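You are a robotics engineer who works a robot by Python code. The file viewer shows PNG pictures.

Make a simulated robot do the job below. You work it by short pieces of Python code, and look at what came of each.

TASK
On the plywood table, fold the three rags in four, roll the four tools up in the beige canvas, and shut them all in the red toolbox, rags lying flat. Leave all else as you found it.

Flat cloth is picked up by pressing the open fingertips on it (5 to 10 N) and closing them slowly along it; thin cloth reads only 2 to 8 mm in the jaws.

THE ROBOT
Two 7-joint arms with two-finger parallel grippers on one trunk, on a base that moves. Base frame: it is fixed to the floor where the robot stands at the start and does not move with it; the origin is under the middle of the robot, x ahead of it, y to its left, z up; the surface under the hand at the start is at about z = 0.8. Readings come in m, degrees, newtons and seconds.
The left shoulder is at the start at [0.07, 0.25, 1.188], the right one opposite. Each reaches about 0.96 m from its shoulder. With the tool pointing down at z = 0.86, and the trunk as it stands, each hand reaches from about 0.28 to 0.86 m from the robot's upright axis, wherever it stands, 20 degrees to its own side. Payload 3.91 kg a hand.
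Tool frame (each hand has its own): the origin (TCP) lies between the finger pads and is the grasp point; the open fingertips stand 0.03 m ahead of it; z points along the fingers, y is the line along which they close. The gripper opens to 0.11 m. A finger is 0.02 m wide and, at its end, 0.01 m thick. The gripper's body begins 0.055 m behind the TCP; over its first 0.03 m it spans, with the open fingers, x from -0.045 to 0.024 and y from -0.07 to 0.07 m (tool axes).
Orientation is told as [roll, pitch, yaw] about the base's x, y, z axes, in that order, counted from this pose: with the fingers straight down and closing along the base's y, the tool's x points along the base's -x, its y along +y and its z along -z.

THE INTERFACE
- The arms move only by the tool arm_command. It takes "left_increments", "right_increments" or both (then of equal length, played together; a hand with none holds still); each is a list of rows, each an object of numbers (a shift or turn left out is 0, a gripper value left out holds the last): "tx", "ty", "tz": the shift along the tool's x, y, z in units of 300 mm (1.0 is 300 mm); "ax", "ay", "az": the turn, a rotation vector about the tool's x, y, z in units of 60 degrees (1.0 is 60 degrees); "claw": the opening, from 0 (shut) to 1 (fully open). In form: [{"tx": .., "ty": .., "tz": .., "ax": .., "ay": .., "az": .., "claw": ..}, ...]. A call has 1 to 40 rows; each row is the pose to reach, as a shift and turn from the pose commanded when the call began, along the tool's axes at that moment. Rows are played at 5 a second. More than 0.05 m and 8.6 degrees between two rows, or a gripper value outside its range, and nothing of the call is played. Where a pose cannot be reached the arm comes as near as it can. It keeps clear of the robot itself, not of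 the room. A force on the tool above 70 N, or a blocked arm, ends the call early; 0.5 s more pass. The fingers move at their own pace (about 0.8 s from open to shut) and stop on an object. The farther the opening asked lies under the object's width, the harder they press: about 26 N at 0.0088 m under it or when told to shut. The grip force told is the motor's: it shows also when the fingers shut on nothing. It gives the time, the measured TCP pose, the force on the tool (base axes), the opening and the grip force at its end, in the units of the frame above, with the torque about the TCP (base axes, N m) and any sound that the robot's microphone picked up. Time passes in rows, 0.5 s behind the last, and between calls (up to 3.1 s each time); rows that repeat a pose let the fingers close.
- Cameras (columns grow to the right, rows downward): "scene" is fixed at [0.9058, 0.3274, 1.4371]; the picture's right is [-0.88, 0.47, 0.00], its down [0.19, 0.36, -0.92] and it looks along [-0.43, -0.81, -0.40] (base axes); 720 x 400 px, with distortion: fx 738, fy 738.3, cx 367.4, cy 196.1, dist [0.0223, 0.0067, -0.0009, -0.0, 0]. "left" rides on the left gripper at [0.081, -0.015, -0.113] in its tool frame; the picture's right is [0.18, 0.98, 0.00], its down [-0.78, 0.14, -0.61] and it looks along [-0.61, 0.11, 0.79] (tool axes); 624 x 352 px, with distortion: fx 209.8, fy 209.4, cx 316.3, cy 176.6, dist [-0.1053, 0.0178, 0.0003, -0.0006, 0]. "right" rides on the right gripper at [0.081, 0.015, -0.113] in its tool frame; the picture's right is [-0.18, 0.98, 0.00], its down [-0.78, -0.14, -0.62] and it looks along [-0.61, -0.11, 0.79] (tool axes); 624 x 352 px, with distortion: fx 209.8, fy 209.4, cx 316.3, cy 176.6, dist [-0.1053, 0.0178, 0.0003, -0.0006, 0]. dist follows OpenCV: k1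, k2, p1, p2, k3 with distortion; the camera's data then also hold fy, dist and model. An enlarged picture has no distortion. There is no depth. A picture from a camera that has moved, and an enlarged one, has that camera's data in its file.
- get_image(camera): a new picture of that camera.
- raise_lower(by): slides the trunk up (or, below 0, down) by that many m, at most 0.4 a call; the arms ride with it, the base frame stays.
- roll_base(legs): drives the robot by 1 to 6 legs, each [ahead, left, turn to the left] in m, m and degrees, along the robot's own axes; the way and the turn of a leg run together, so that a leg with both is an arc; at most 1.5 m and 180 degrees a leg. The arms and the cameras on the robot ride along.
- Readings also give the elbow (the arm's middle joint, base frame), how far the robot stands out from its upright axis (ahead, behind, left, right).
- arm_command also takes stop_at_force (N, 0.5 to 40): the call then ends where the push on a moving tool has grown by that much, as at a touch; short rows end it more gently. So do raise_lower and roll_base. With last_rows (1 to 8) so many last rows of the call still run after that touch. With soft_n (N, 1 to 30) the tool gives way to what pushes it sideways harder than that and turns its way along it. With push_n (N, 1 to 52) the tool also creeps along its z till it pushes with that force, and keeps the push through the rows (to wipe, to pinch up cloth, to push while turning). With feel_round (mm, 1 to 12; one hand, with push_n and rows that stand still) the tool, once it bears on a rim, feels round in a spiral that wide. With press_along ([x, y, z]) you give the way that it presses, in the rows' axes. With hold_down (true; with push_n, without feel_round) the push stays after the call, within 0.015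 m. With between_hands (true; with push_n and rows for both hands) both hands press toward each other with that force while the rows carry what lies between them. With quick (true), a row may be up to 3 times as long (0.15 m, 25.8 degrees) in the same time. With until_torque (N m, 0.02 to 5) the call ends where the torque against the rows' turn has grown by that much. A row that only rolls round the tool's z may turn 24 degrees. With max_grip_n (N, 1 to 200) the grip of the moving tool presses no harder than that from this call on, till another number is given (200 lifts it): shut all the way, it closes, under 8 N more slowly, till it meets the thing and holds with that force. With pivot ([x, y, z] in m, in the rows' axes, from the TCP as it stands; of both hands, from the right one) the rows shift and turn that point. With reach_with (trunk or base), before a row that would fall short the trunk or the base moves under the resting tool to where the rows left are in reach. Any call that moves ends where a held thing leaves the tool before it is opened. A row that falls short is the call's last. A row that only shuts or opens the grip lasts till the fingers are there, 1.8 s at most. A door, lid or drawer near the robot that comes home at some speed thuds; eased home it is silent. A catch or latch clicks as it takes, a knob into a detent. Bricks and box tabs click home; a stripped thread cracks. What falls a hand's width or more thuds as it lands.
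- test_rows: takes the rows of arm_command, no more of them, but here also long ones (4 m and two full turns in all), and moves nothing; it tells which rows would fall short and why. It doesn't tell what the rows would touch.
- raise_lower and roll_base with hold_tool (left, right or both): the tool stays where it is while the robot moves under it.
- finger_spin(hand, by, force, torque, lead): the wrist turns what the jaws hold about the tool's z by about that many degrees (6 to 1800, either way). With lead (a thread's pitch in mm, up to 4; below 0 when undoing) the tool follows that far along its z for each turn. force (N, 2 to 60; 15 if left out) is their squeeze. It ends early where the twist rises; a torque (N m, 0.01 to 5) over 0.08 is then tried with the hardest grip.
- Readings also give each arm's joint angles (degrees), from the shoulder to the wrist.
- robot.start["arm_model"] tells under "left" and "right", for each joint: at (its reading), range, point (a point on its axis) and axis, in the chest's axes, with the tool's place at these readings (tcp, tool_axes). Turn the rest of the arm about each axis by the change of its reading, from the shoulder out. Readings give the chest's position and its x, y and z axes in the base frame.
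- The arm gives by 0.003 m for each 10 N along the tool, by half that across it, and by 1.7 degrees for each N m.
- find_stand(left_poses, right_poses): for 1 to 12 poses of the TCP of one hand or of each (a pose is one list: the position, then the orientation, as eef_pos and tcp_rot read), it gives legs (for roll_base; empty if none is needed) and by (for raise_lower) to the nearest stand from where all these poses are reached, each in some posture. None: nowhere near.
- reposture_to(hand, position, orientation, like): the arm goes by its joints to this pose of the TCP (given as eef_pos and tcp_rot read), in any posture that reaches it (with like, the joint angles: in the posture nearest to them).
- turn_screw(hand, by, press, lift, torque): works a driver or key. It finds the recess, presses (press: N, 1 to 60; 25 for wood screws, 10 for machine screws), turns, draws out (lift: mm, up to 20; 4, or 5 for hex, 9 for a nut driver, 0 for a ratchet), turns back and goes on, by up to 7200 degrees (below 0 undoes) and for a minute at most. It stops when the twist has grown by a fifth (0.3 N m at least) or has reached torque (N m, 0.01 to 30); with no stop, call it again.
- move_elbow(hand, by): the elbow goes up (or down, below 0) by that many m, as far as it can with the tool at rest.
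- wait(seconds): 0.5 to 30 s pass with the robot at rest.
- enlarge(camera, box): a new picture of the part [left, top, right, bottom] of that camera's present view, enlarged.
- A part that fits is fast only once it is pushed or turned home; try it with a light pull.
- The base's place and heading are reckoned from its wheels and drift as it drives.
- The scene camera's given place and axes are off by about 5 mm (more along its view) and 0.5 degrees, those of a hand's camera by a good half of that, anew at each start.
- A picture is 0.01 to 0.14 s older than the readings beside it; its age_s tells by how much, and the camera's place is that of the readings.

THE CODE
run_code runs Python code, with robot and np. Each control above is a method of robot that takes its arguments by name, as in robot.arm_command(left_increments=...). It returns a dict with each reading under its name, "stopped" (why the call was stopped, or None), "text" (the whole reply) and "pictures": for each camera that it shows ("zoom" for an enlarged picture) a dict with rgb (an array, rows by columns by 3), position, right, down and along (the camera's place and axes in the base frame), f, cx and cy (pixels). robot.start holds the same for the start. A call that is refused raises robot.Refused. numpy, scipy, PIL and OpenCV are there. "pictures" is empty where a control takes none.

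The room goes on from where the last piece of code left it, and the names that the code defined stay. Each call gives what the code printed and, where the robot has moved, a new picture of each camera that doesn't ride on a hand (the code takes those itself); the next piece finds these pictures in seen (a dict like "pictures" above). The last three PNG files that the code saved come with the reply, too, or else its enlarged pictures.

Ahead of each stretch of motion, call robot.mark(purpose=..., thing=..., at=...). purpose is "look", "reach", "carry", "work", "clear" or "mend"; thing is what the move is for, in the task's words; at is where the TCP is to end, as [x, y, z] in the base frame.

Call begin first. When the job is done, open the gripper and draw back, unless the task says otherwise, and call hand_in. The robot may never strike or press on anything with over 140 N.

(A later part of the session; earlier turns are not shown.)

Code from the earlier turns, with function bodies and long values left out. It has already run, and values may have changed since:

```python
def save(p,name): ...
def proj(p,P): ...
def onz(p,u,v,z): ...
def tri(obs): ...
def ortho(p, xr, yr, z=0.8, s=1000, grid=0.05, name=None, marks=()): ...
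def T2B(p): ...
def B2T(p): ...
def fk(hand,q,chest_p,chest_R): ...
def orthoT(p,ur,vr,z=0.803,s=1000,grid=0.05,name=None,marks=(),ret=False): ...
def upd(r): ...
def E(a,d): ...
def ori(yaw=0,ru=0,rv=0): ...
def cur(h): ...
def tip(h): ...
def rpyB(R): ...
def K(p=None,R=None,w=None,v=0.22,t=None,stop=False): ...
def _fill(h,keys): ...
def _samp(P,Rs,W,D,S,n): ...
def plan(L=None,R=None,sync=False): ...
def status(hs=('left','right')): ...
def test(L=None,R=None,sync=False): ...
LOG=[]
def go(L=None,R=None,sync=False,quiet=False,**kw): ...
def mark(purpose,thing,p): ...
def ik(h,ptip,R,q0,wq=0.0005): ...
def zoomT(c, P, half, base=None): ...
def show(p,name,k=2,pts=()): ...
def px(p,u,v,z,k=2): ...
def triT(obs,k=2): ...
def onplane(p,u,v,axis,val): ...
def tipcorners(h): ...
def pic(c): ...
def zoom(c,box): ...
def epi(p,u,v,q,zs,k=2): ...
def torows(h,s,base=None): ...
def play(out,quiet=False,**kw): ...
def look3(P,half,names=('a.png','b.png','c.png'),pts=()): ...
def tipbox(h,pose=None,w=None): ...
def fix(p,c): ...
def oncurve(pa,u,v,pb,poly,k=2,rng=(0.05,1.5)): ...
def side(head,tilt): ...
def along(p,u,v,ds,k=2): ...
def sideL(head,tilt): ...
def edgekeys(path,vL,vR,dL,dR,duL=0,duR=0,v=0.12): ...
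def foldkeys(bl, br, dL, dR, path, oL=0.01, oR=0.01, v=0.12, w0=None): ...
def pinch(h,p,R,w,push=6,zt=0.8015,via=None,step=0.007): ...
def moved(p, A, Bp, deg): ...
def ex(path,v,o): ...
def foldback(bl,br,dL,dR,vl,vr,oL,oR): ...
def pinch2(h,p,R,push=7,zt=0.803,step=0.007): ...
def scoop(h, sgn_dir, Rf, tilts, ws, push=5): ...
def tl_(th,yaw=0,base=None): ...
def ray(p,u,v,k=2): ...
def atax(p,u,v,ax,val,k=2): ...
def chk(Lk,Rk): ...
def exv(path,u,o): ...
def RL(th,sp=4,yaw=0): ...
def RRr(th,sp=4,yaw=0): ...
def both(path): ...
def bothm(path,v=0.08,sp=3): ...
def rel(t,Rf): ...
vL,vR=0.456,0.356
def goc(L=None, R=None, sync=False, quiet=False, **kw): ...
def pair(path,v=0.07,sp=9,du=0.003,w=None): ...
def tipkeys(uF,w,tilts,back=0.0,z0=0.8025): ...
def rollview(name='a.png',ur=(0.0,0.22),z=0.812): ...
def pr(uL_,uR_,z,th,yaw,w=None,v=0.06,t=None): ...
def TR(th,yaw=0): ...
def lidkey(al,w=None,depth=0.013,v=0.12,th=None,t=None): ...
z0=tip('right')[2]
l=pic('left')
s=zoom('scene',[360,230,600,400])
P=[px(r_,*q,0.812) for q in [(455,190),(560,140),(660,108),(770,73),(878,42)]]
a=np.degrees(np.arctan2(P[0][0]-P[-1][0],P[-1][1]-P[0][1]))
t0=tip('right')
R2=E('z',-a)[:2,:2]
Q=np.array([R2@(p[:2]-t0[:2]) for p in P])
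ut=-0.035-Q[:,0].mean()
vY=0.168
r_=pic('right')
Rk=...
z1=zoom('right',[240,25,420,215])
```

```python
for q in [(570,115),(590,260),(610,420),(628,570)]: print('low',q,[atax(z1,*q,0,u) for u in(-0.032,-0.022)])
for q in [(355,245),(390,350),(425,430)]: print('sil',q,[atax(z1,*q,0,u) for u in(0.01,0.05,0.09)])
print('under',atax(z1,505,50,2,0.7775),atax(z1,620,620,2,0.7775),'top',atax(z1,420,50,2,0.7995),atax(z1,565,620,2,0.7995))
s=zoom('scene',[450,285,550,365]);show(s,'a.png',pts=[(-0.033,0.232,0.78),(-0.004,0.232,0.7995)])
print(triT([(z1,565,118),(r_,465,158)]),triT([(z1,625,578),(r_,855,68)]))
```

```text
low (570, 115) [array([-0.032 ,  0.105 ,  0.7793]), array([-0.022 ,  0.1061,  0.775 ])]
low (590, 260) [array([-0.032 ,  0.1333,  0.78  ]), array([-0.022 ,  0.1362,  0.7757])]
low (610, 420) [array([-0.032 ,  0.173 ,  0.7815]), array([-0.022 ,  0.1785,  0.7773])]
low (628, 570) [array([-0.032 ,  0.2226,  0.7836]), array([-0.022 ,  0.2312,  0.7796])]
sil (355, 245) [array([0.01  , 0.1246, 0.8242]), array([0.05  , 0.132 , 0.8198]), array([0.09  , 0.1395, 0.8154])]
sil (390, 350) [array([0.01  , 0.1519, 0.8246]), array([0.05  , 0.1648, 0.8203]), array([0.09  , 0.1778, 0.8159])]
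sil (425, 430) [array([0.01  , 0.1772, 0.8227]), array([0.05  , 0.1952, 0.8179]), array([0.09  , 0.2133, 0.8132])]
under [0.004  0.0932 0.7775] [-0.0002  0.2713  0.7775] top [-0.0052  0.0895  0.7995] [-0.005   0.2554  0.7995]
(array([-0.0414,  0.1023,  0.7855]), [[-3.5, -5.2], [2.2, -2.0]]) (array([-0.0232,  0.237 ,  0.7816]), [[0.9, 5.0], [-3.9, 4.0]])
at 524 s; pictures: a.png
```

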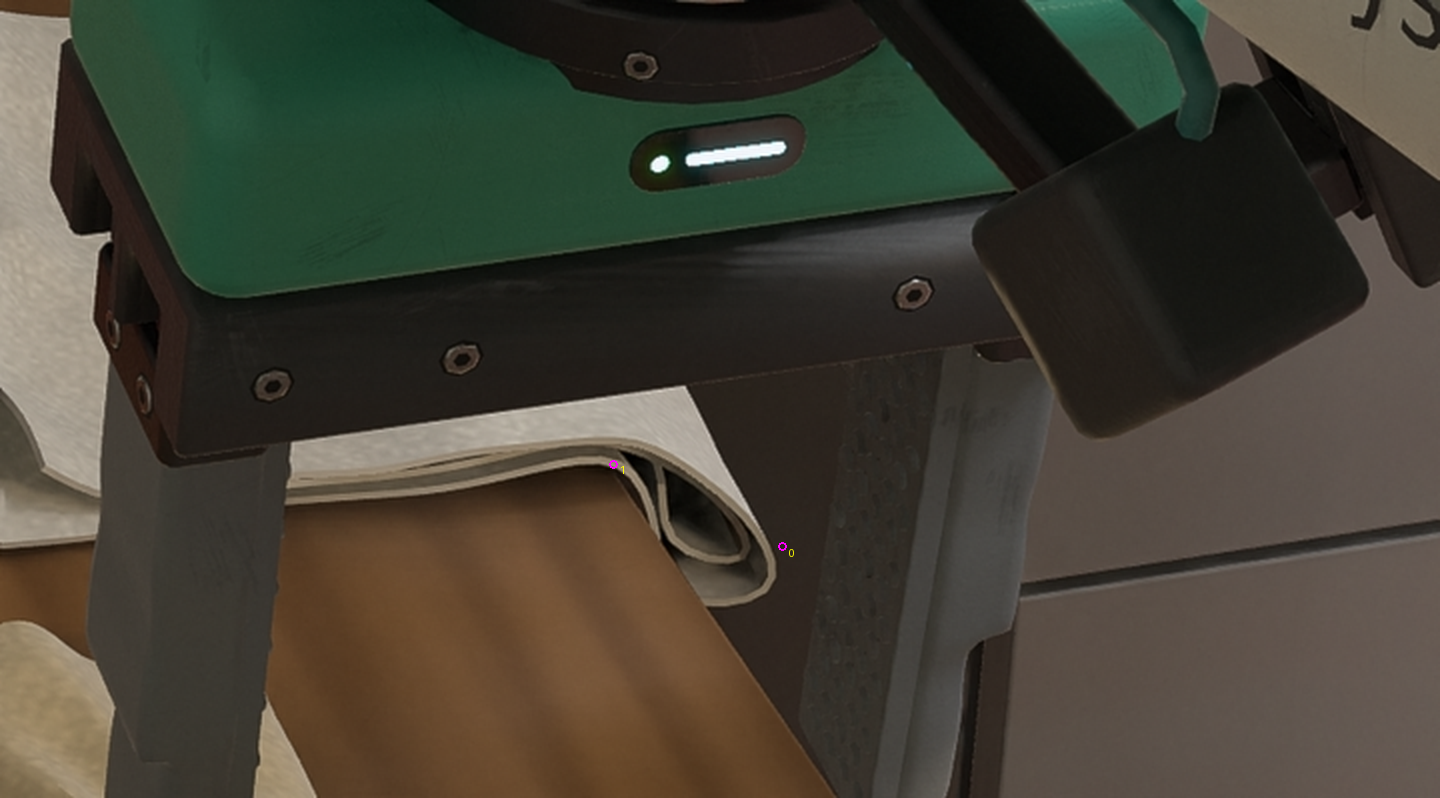

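```python
vY=0.169
Rk=[K([-0.034,vY,0.794],TR(71),w=0.062,v=0.06),K([0.005,vY,0.794],TR(72),v=0.045)]
Rk2=[K([-0.0033,vY,0.805],TR(72),w=0.053,v=0.03),K([-0.008,vY,0.8185],TR(72),w=0.045,v=0.03),K([-0.005,vY,0.830],TR(71),w=0.04,v=0.03)]
test(R=Rk+Rk2)
```

```text
16 rows: every row is in reach
at 524 s; pictures: scene
```

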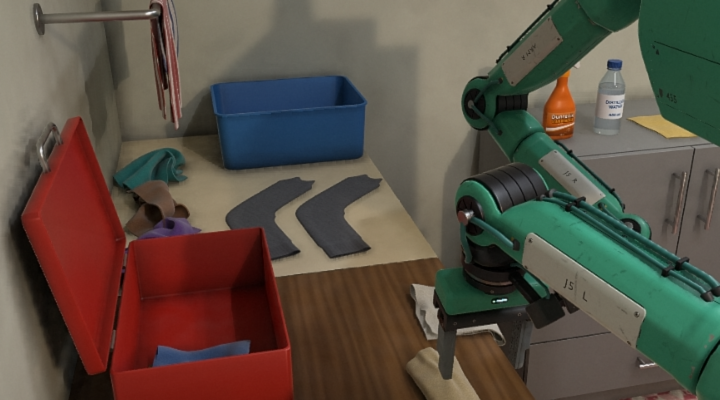

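```python
go(R=Rk,quiet=True)
z1=zoom('right',[220,25,420,215]);show(z1,'c.png')
r=go(R=Rk2,stop_at_force=6)
z1=zoom('right',[220,25,420,215]);show(z1,'b.png');s=zoom('scene',[450,285,550,365]);show(s,'a.png')
```

```text
t 528.6 rows 9
right tip [-0.0054  0.1688  0.8294] z [ 0.95  0.   -0.32] x [ 0.   -1.   -0.01] w 0.0415 g 0.1 F [-0.4 -0.8  0.2] q [30.4, 43.0, -116.0, 118.6, -55.4, -95.9, 24.7]
at 529 s; pictures: scene, c.png, b.png, a.png
```

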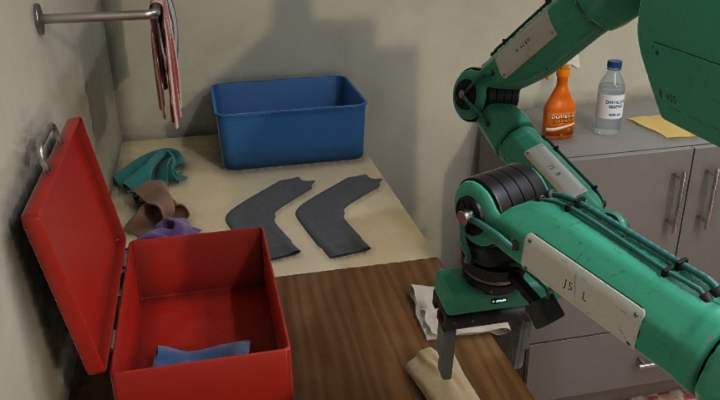

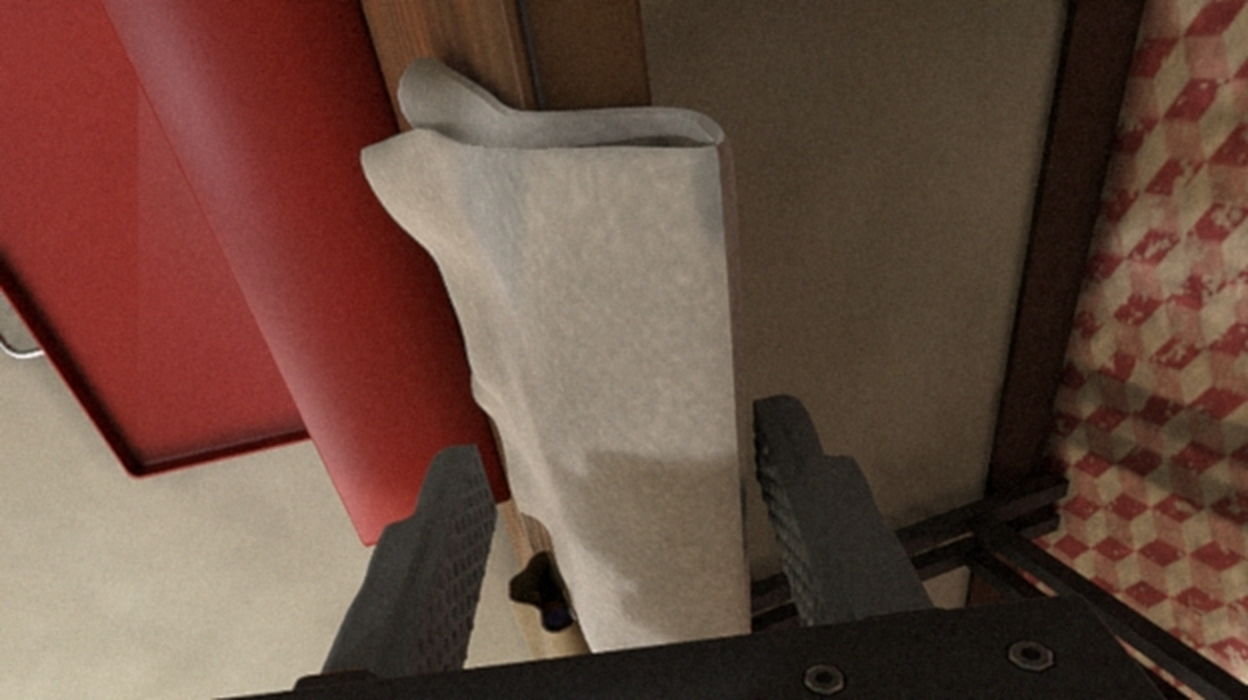

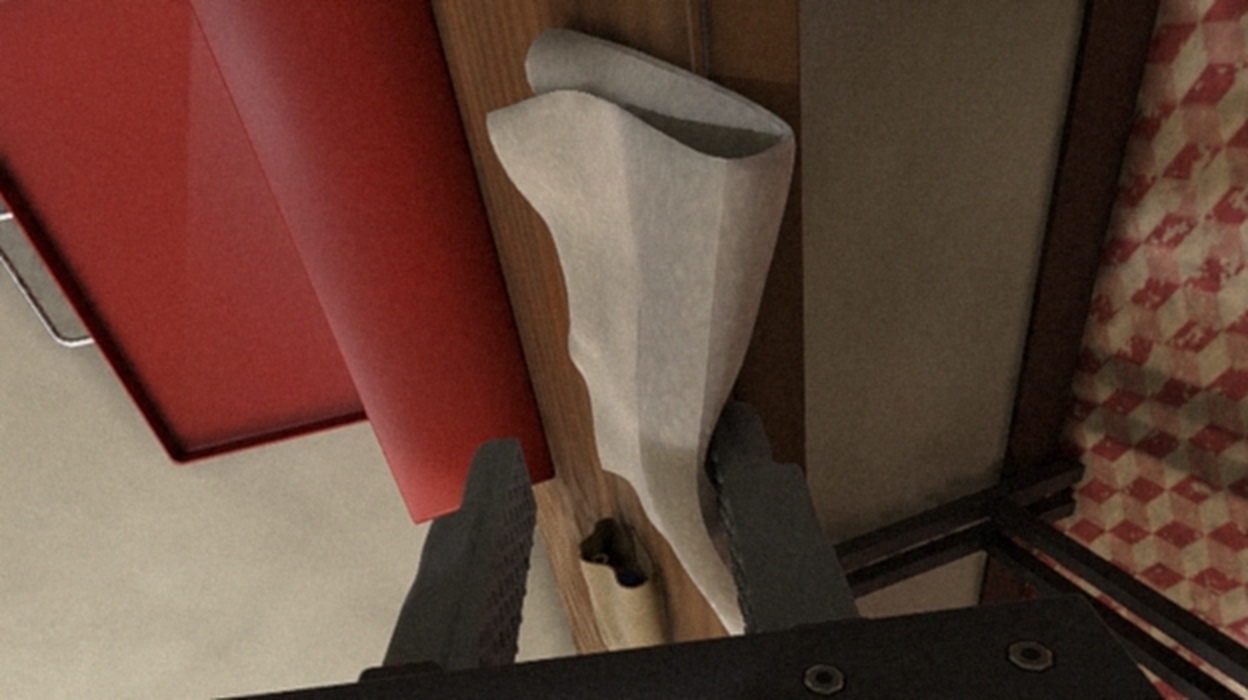

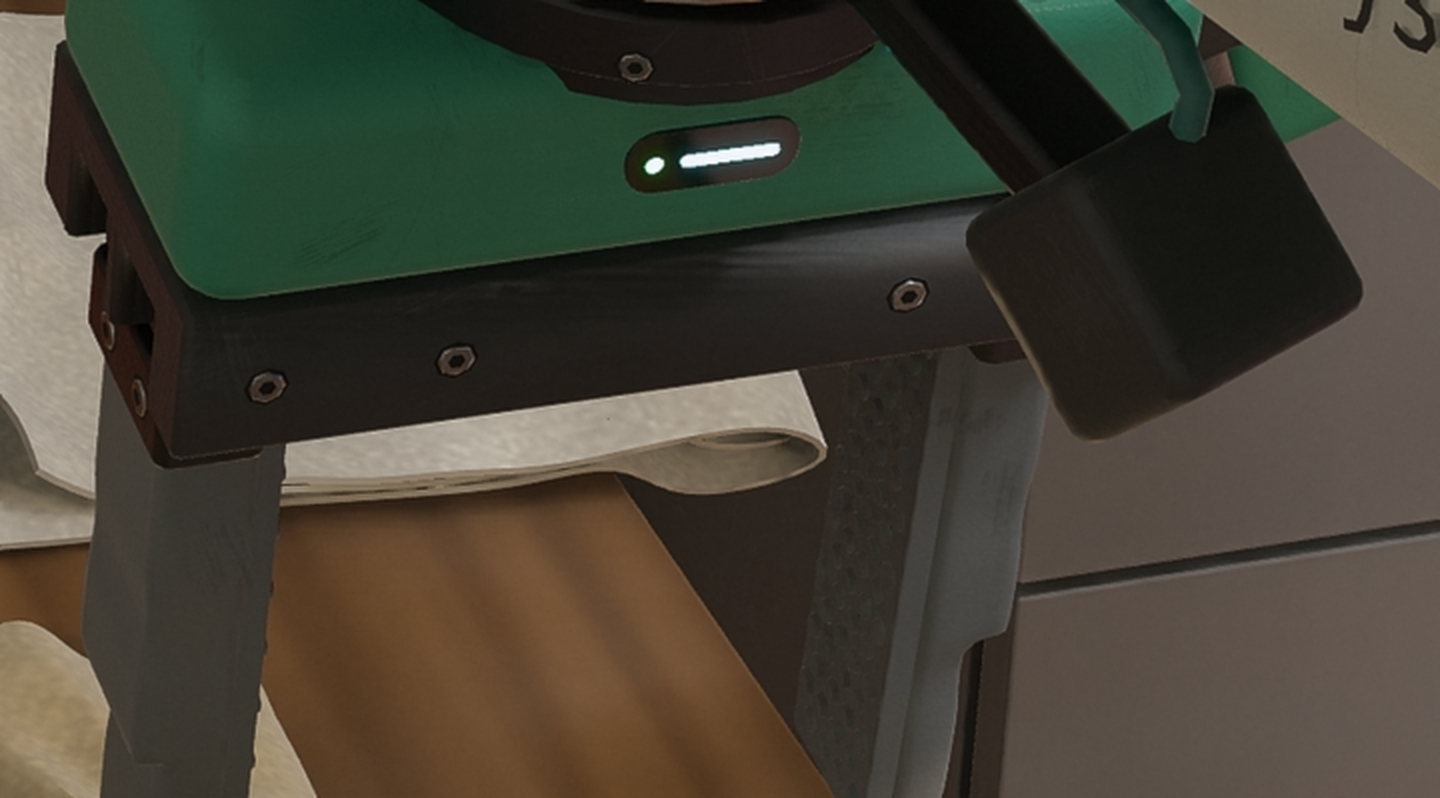

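```python
go(R=[K([0.009,vY,0.830],TR(70),v=0.05),K([0.007,vY,0.821],TR(68),w=0.02,t=0.4),K([0.005,vY,0.814],TR(66),w=0.0,t=0.4),K([0.005,vY,0.8145],w=0.0,t=0.4)])
z1=zoom('right',[220,25,420,215]);show(z1,'b.png');s=zoom('scene',[450,285,550,365]);show(s,'a.png')
vC=0.112
Rk=[K([0.025,0.167,0.865],TR(62),v=0.14),K([0.085,0.158,0.95],TR(52),v=0.2),K([0.2,0.14,1.03],TR(44),v=0.25),K([0.33,0.122,1.05],TR(38),v=0.25),K([0.425,vC,1.02],TR(35),v=0.16)]
test(R=Rk)
```

```text
t 530.3 rows 8
right tip [0.005  0.1692 0.8141] z [ 0.91 -0.   -0.41] x [-0. -1. -0.] w 0.0043 g 26.0 F [-0.2 -0.9  0.3] q [32.1, 43.2, -114.9, 118.7, -48.3, -92.2, 24.5]
17 rows: every row is in reach
at 530 s; pictures: scene, b.png, a.png
```

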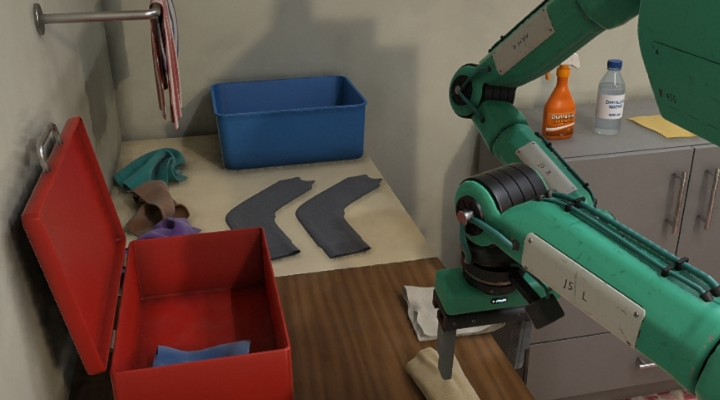

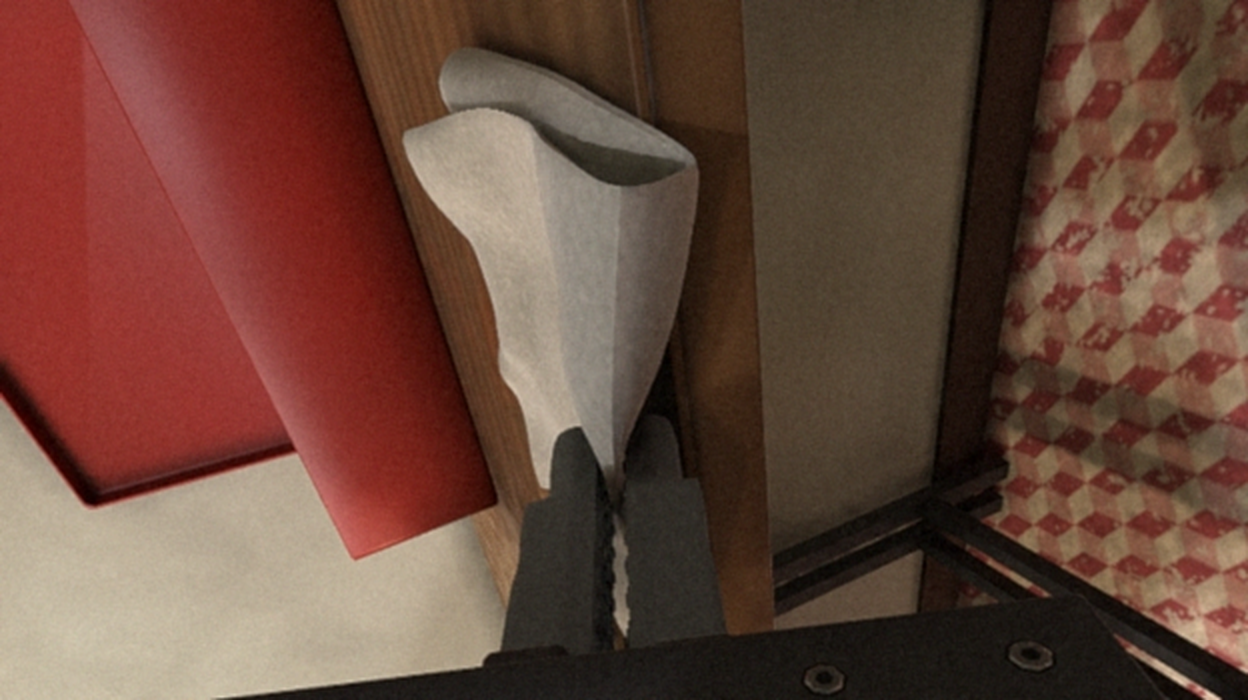

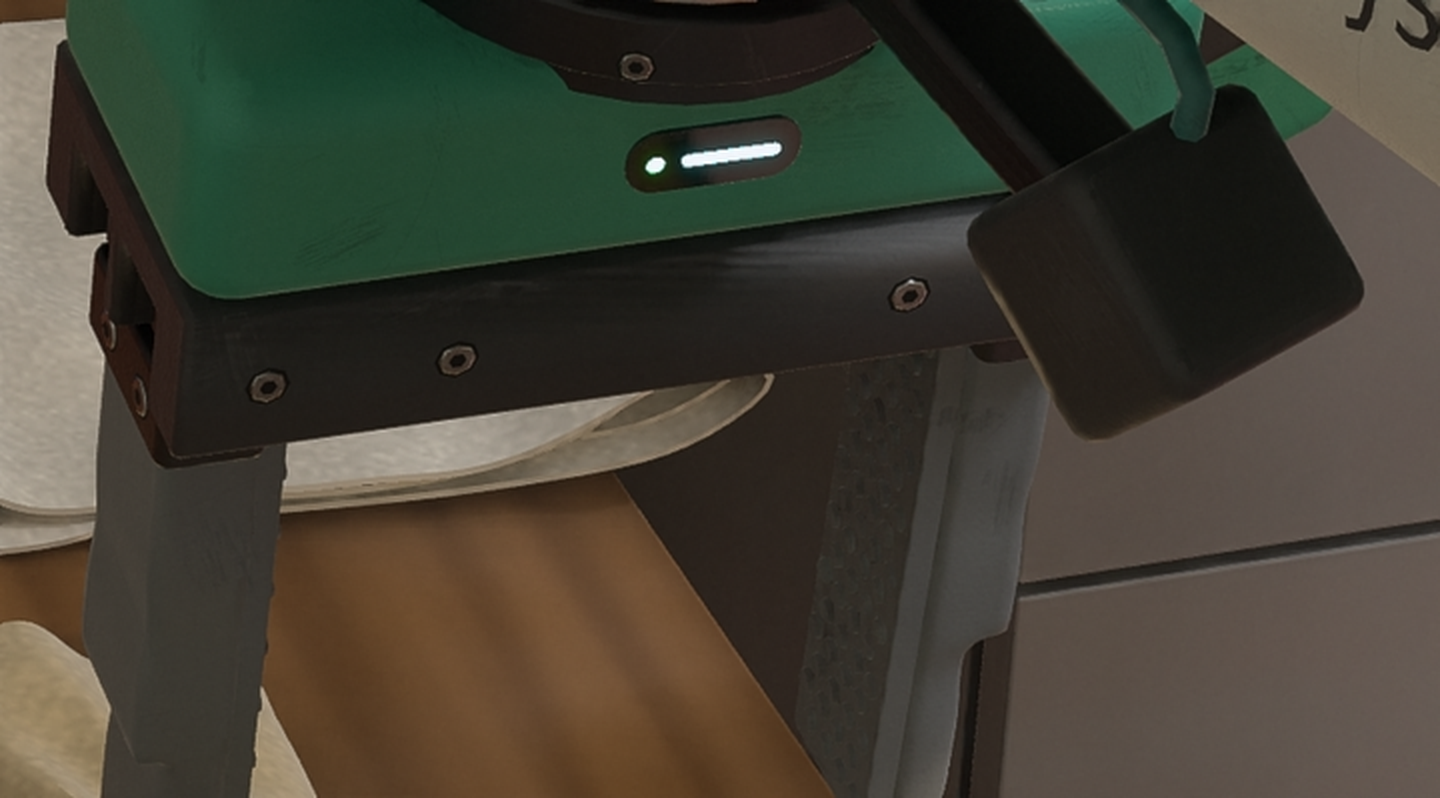

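```python
vC=0.115
mark('carry','grey rag',[0.412,vC,0.84])
Rk=[K([0.025,0.167,0.865],TR(62),v=0.14),K([0.085,0.158,0.95],TR(52),v=0.2),K([0.2,0.14,1.03],TR(44),v=0.25),K([0.33,0.124,1.05],TR(38),v=0.25),K([0.425,vC,1.02],TR(35),v=0.16)]
go(R=Rk)
s=zoom('scene',[0,0,420,400]);show(s,'a.png');r_=pic('right');show(r_,'b.png',pts=[(0.316,0.023,0.907),(0.515,0.023,0.907),(0.515,0.023,0.804),(0.316,0.356,0.907),(0.515,0.356,0.907)]);l=pic('left');show(l,'c.png')
```

```text
t 534.3 rows 17
right tip [0.4242 0.1155 1.0222] z [ 0.58 -0.   -0.81] x [ 0. -1.  0.] w 0.0043 g 26.2 F [-0.3 -0.6 -0.1] q [76.1, 39.5, -86.1, 87.2, 50.3, -62.1, -33.9]
at 535 s; pictures: scene, a.png, b.png, c.png
```

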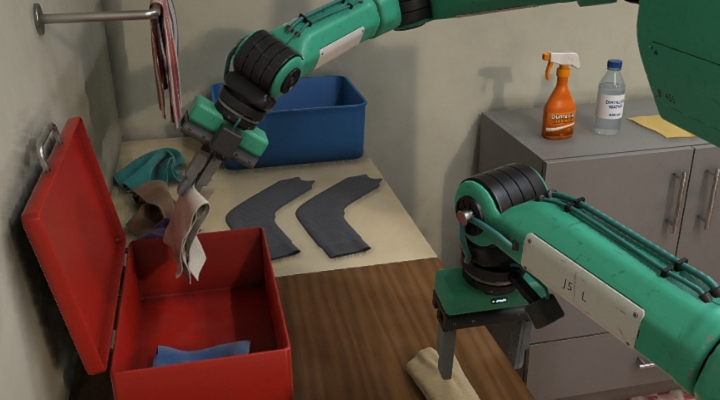

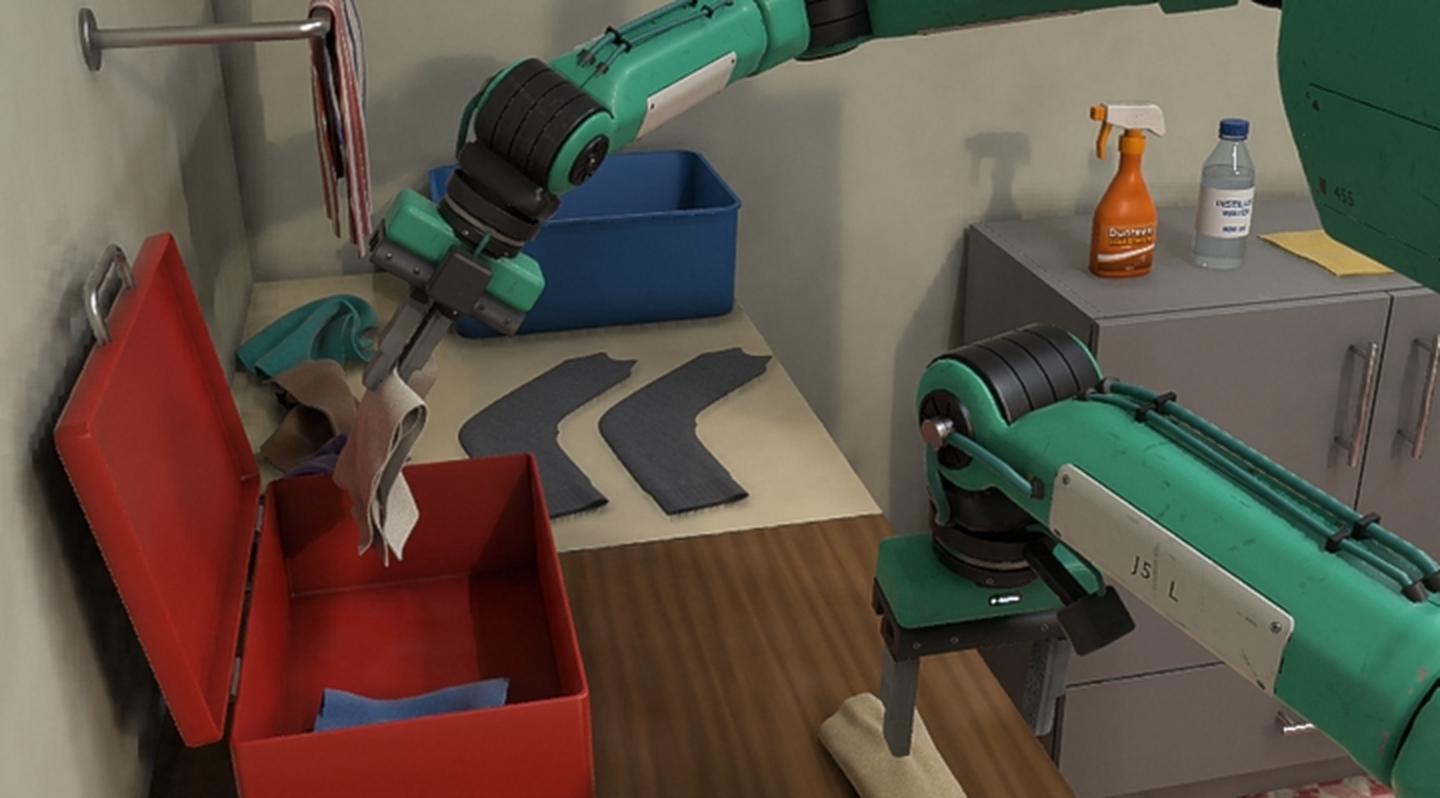

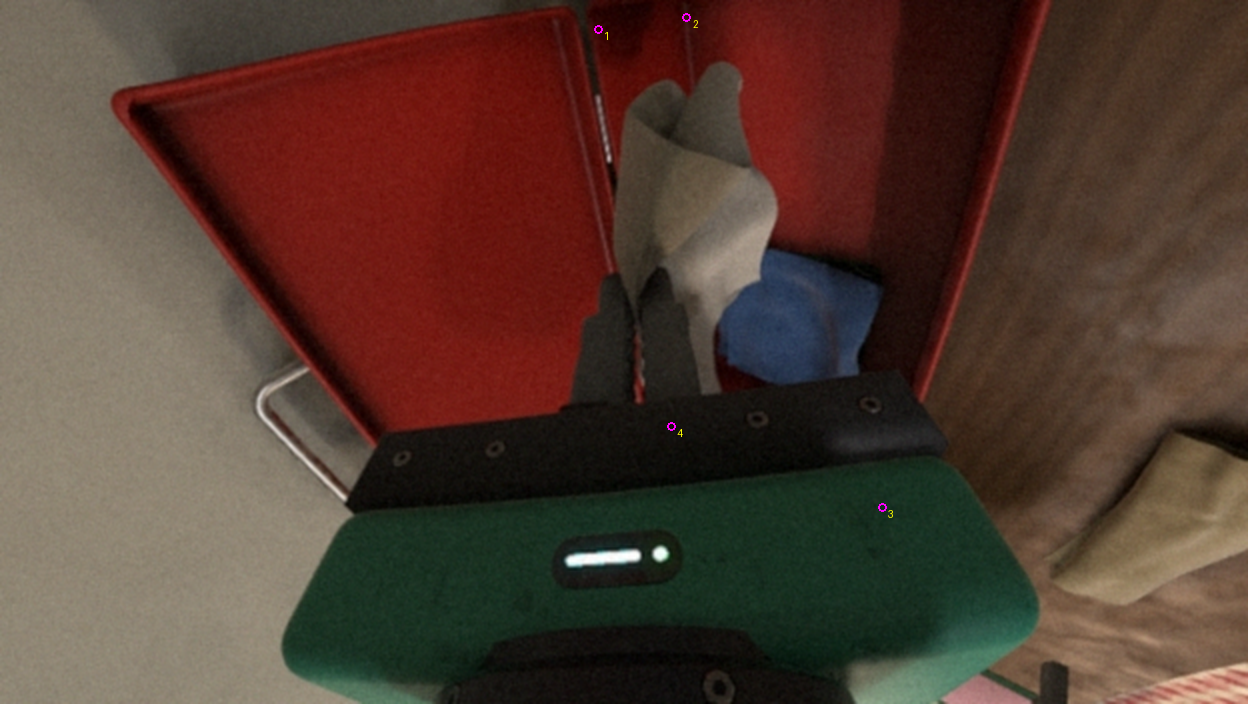

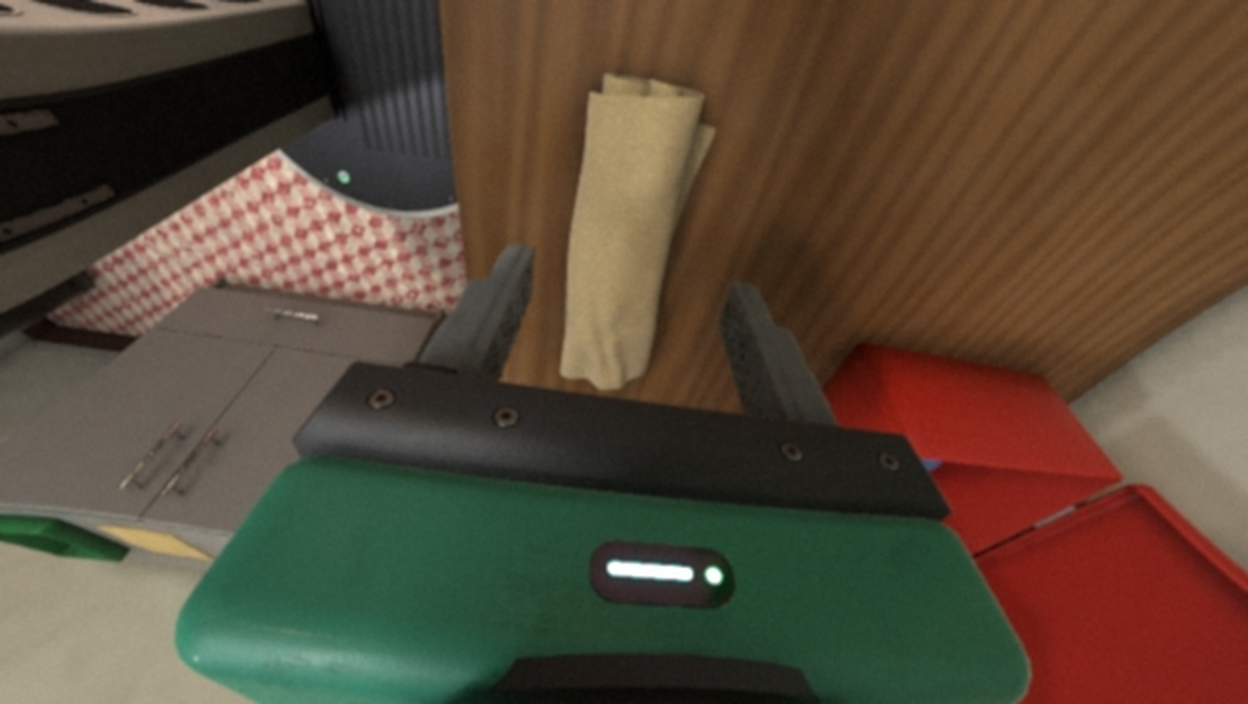

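```python
for q in [(388,562),(402,558),(361,552)]: print('scene',q,[atax(s,*q,1,v) for v in(0.17,0.18)])
for q in [(720,65),(668,82)]: print('tube',q,[atax(r_,*q,2,z) for z in(0.905,0.92)])
for q in [(776,210),(760,280),(720,320)]: print('edge',q,[atax(r_,*q,2,z) for z in(0.90,0.91)])
print('front rim',atax(r_,1025,30,2,0.907),atax(r_,915,390,2,0.907),'back rim',atax(r_,597,40,2,0.907),'floor back',atax(r_,690,50,2,0.804))
print('blue',[atax(r_,*q,2,0.825) for q in[(765,250),(880,285),(860,372)]])
```

```text
scene (388, 562) [array([0.4292, 0.17  , 0.9074]), array([0.4287, 0.18  , 0.913 ])]
scene (402, 558) [array([0.4194, 0.17  , 0.9094]), array([0.4189, 0.18  , 0.915 ])]
scene (361, 552) [array([0.4468, 0.17  , 0.9178]), array([0.4461, 0.18  , 0.9233])]
tube (720, 65) [array([0.4422, 0.0504, 0.905 ]), array([0.435 , 0.0494, 0.92  ])]
tube (668, 82) [array([0.4743, 0.0554, 0.905 ]), array([0.4649, 0.0541, 0.92  ])]
edge (776, 210) [array([0.4149, 0.1278, 0.9   ]), array([0.4113, 0.1238, 0.91  ])]
edge (760, 280) [array([0.4248, 0.1758, 0.9   ]), array([0.4209, 0.1698, 0.91  ])]
edge (720, 320) [array([0.456 , 0.2153, 0.9   ]), array([0.4507, 0.2075, 0.91  ])]
front rim [0.3179 0.0476 0.907 ] [0.3213 0.2287 0.907 ] back rim [0.517 0.028 0.907] floor back [0.5147 0.0444 0.804 ]
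blue [array([0.4503, 0.1923, 0.825 ]), array([0.3603, 0.208 , 0.825 ]), array([0.3623, 0.2948, 0.825 ])]
at 535 s; pictures: none, as the robot has not moved
```

```python
Rk=[K([0.456,vC,0.985],TR(39),v=0.11),K([0.483,vC,0.947],TR(42),v=0.09),K([0.484,vC,0.923],TR(42),v=0.07),K([0.473,vC,0.903],TR(39),v=0.07),K([0.453,vC,0.881],TR(31),v=0.07),K([0.431,vC,0.860],TR(22),v=0.07),K([0.410,vC,0.846],TR(13),v=0.06)]
test(R=Rk)
go(R=Rk)
s=zoom('scene',[60,200,340,400]);show(s,'a.png');r_=pic('right');show(r_,'b.png')
```

```text
19 rows: every row is in reach
t 539.1 rows 19
right tip [0.4093 0.1159 0.8467] z [ 0.21  0.   -0.98] x [ 0. -1.  0.] w 0.004 g 25.8 F [-0.3 -0.5  0.2] q [67.8, 26.8, -88.8, 59.6, 69.0, -62.2, -52.9]
at 539 s; pictures: scene, a.png, b.png
```

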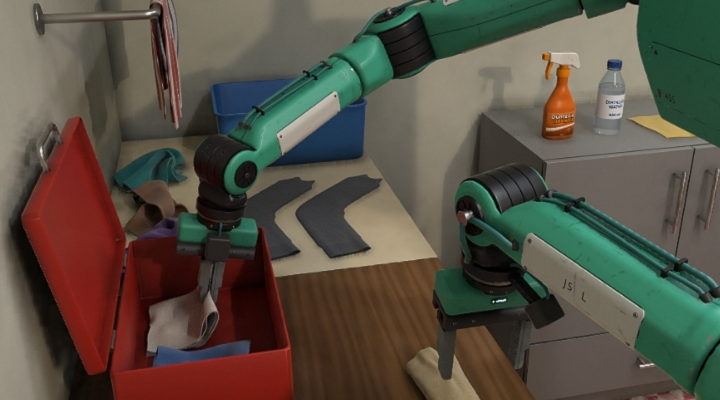

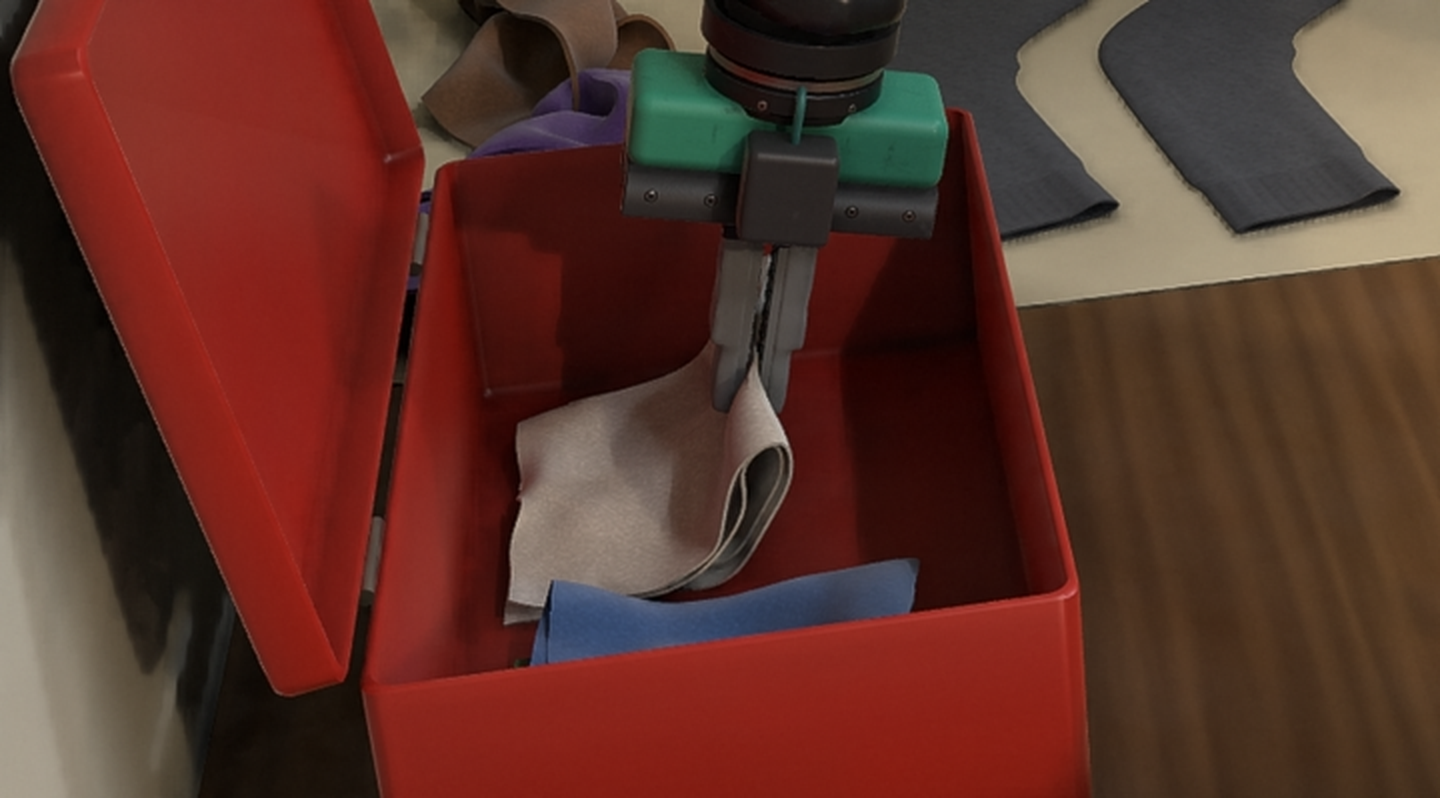

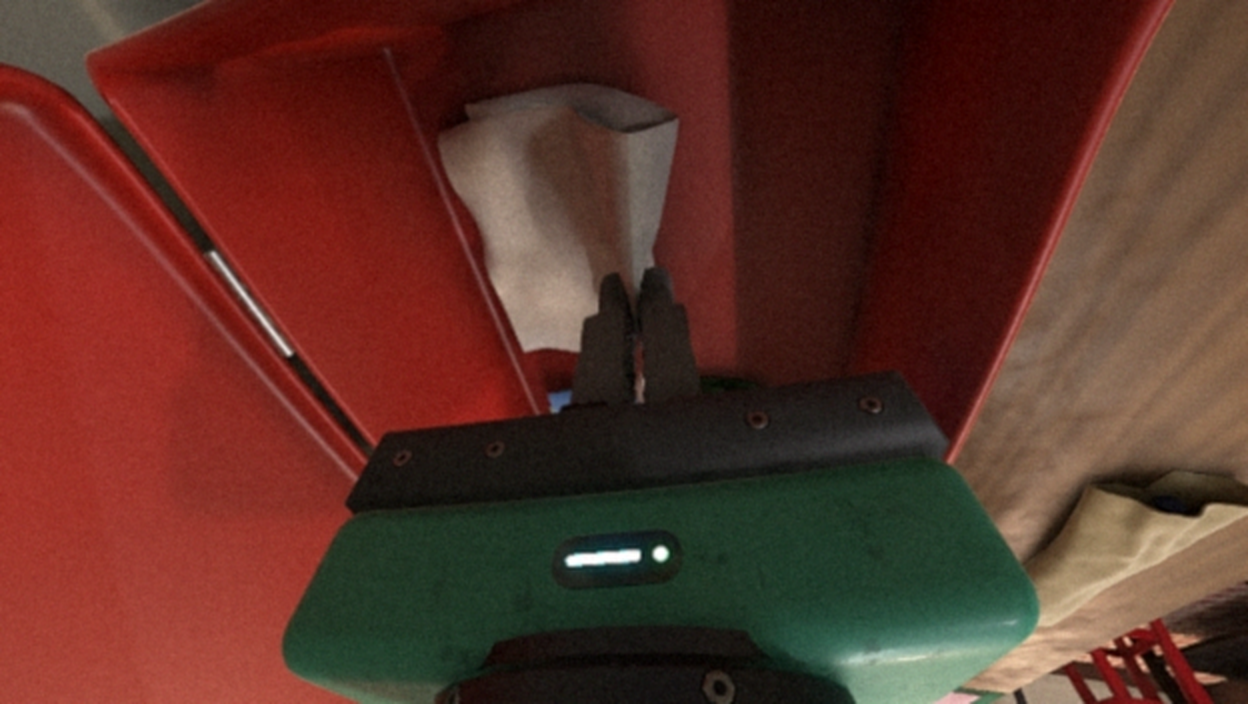

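```python
mark('clear','grey rag',[0.35,0.13,0.968])
Rk=[K([0.403,vC,0.850],TR(15),w=0.022,t=0.4),K([0.394,vC,0.860],TR(19),w=0.04,t=0.4),K([0.380,vC,0.888],TR(23),w=0.045,v=0.08),K([0.35,0.13,0.968],TR(22),w=0.05,v=0.16)]
go(R=Rk)
s=zoom('scene',[60,200,340,400]);show(s,'a.png');r_=pic('right');show(r_,'b.png')
```

```text
t 541.5 rows 10
right tip [0.3489 0.1294 0.9675] z [ 0.38  0.   -0.92] x [-0. -1. -0.] w 0.0488 g 0.1 F [-0.3 -0.3  0.4] q [73.9, 40.7, -88.4, 92.5, 58.3, -68.3, -32.8]
at 542 s; pictures: scene, a.png, b.png
```

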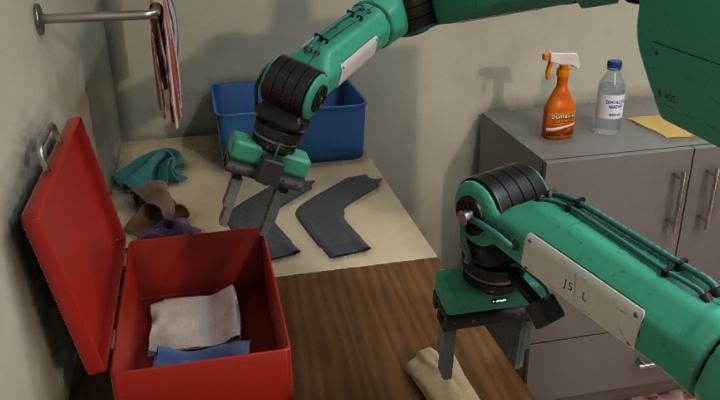

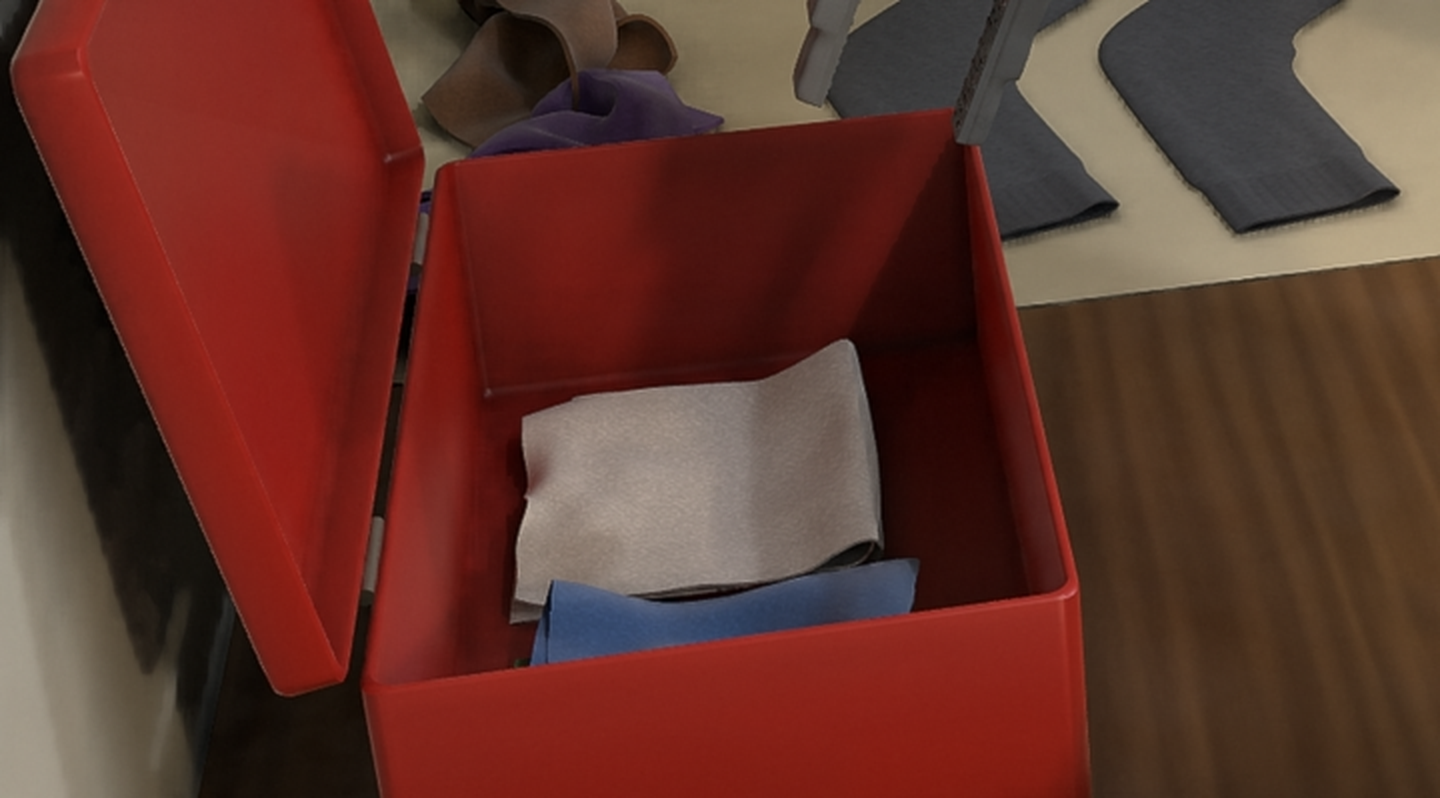

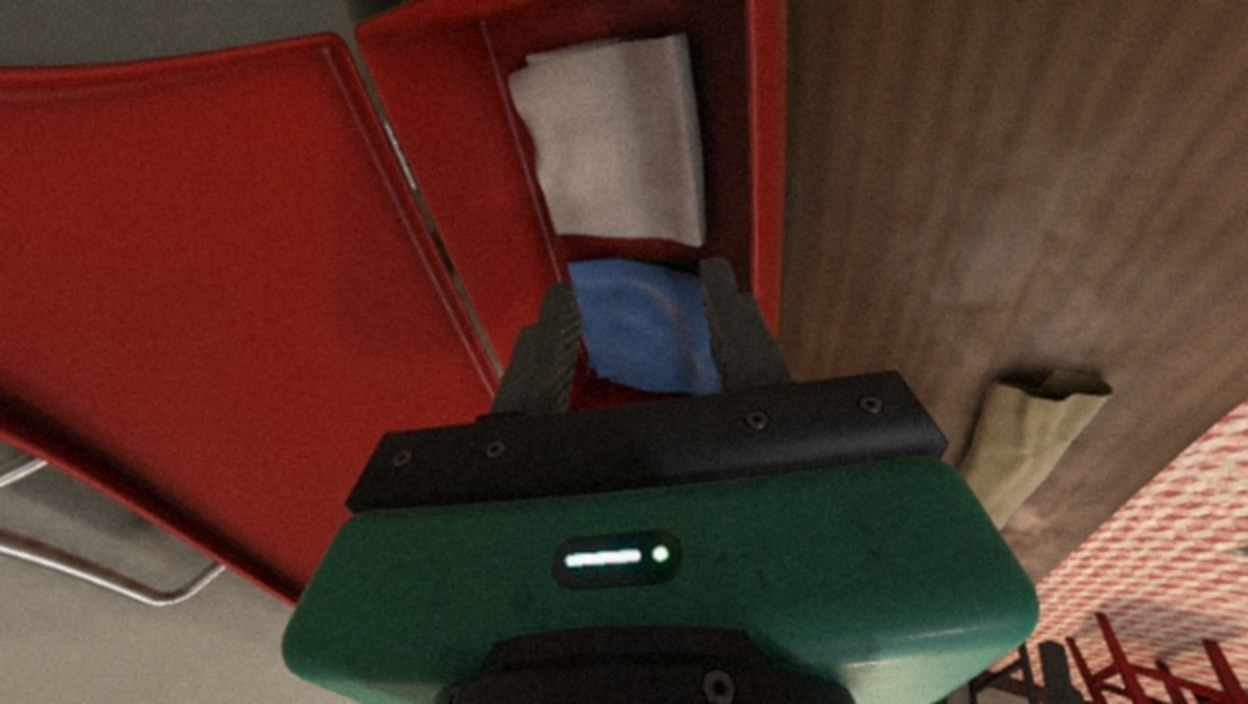

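```python
l=pic('left')
for q in [(5,240),(150,180),(335,118)]: print('column',q,[atax(l,*q,1,v) for v in(0.31,0.35)])
print([x for x in LOG[-1].split('\n') if x.startswith(('stands','robot x','trunk','chest'))])
zl=zoom('left',[250,20,400,205]);show(zl,'a.png')
for q in [(589,95),(700,95),(580,180),(685,180),(715,128),(568,260),(665,260),(562,372),(648,372)]: print(q,px(l,*q,0.812).round(3))
print(vL,vR)
```

```text
column (5, 240) [array([-0.4183,  0.31  ,  0.7822]), array([-0.3362,  0.35  ,  0.8252])]
column (150, 180) [array([-0.4084,  0.31  ,  0.6548]), array([-0.328 ,  0.35  ,  0.7184])]
column (335, 118) [array([-0.3221,  0.31  ,  0.4262]), array([-0.2556,  0.35  ,  0.5267])]
['trunk travel left (down, up): [-0.754, 0.186]', 'robot x, y, heading: [-0.0005, -0.2187, -15.7]', 'stands out: [0.73, 0.29, 0.56, 0.57]', 'chest position: [0.0051, -0.2193, 1.3182]', 'chest axes: [[0.963, -0.2694, -0.0038], [0.2694, 0.963, 0.0001], [0.0036, -0.0011, 1.0]]']
(589, 95) [0.073 0.495 0.812]
(700, 95) [0.128 0.505 0.812]
(580, 180) [0.072 0.448 0.812]
(685, 180) [0.132 0.459 0.812]
(715, 128) [0.141 0.491 0.812]
(568, 260) [0.069 0.391 0.812]
(665, 260) [0.133 0.403 0.812]
(562, 372) [0.072 0.273 0.812]
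(648, 372) [0.145 0.288 0.812]
0.456 0.356
at 542 s; pictures: a.png
```

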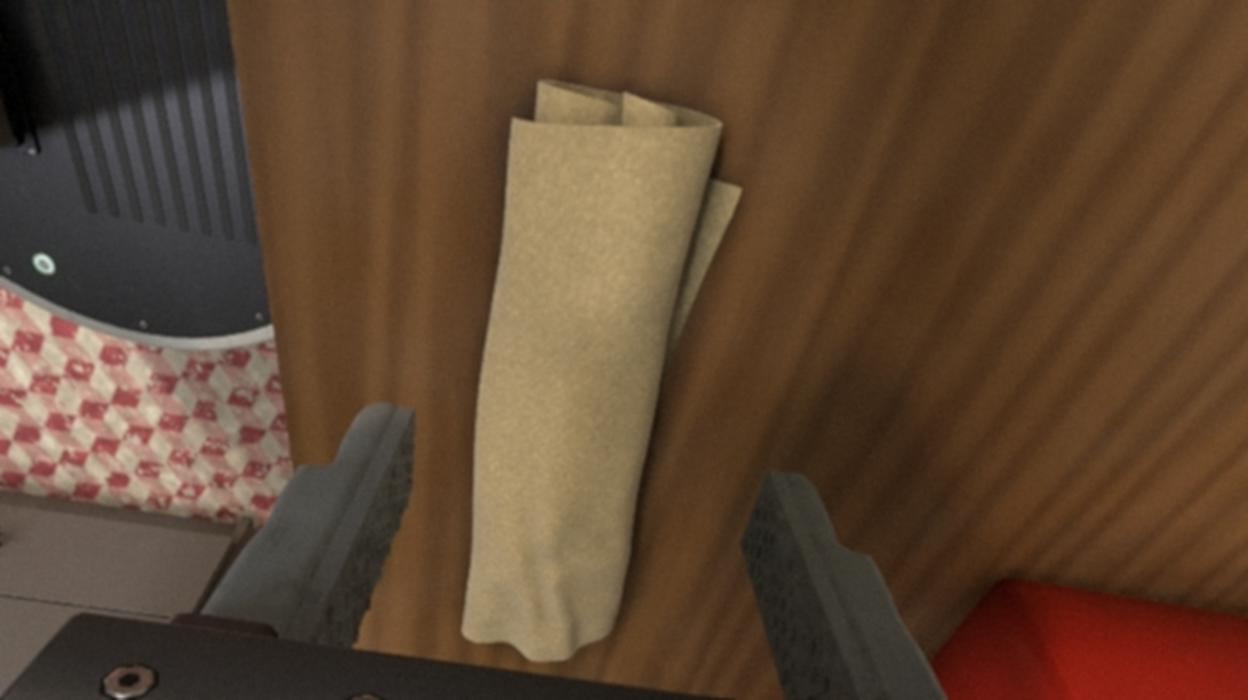

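```python
mark('reach','canvas roll',[0.107,0.406,0.806])
Rk=[K([0.25,0.22,0.968],RRr(12,5),w=0.065,v=0.25),K([0.135,0.335,0.915],RRr(2,9),w=0.082,v=0.2),K([0.113,vR,0.85],RRr(0,9),w=0.082,v=0.12)]
Lk=[K([0.1045,vL,0.915],RL(0,9),w=0.076),K([0.103,vL,0.895],w=0.08),K([0.101,vL,0.85],RL(0,9),w=0.08,v=0.12)]
test(L=Lk,R=Rk,sync=True)
go(L=Lk,R=Rk,sync=True)
l=pic('left');r_=pic('right')
show(l,'a.png',pts=[(0.101-0.04,vL,0.806),(0.101+0.04,vL,0.806)]);show(r_,'b.png',pts=[(0.113-0.041,vR,0.806),(0.113+0.041,vR,0.806)])
```

```text
13 rows: every row is in reach
t 545.3 rows 13
left tip [0.1014 0.4555 0.8497] z [ 0.   -0.15 -0.99] x [ 0.    0.99 -0.15] w 0.0803 g 0.0 F [ 0.3  0.1 -0.2] q [42.0, 37.7, -72.3, 112.1, 53.8, -82.0, -21.8]
right tip [0.114  0.3558 0.8493] z [ 0.    0.16 -0.99] x [-0.   -0.99 -0.16] w 0.0818 g 0.2 F [-0.2 -0.1  0.3] q [60.0, 22.7, -93.1, 102.4, 60.5, -73.3, -7.9]
at 545 s; pictures: scene, a.png, b.png
```

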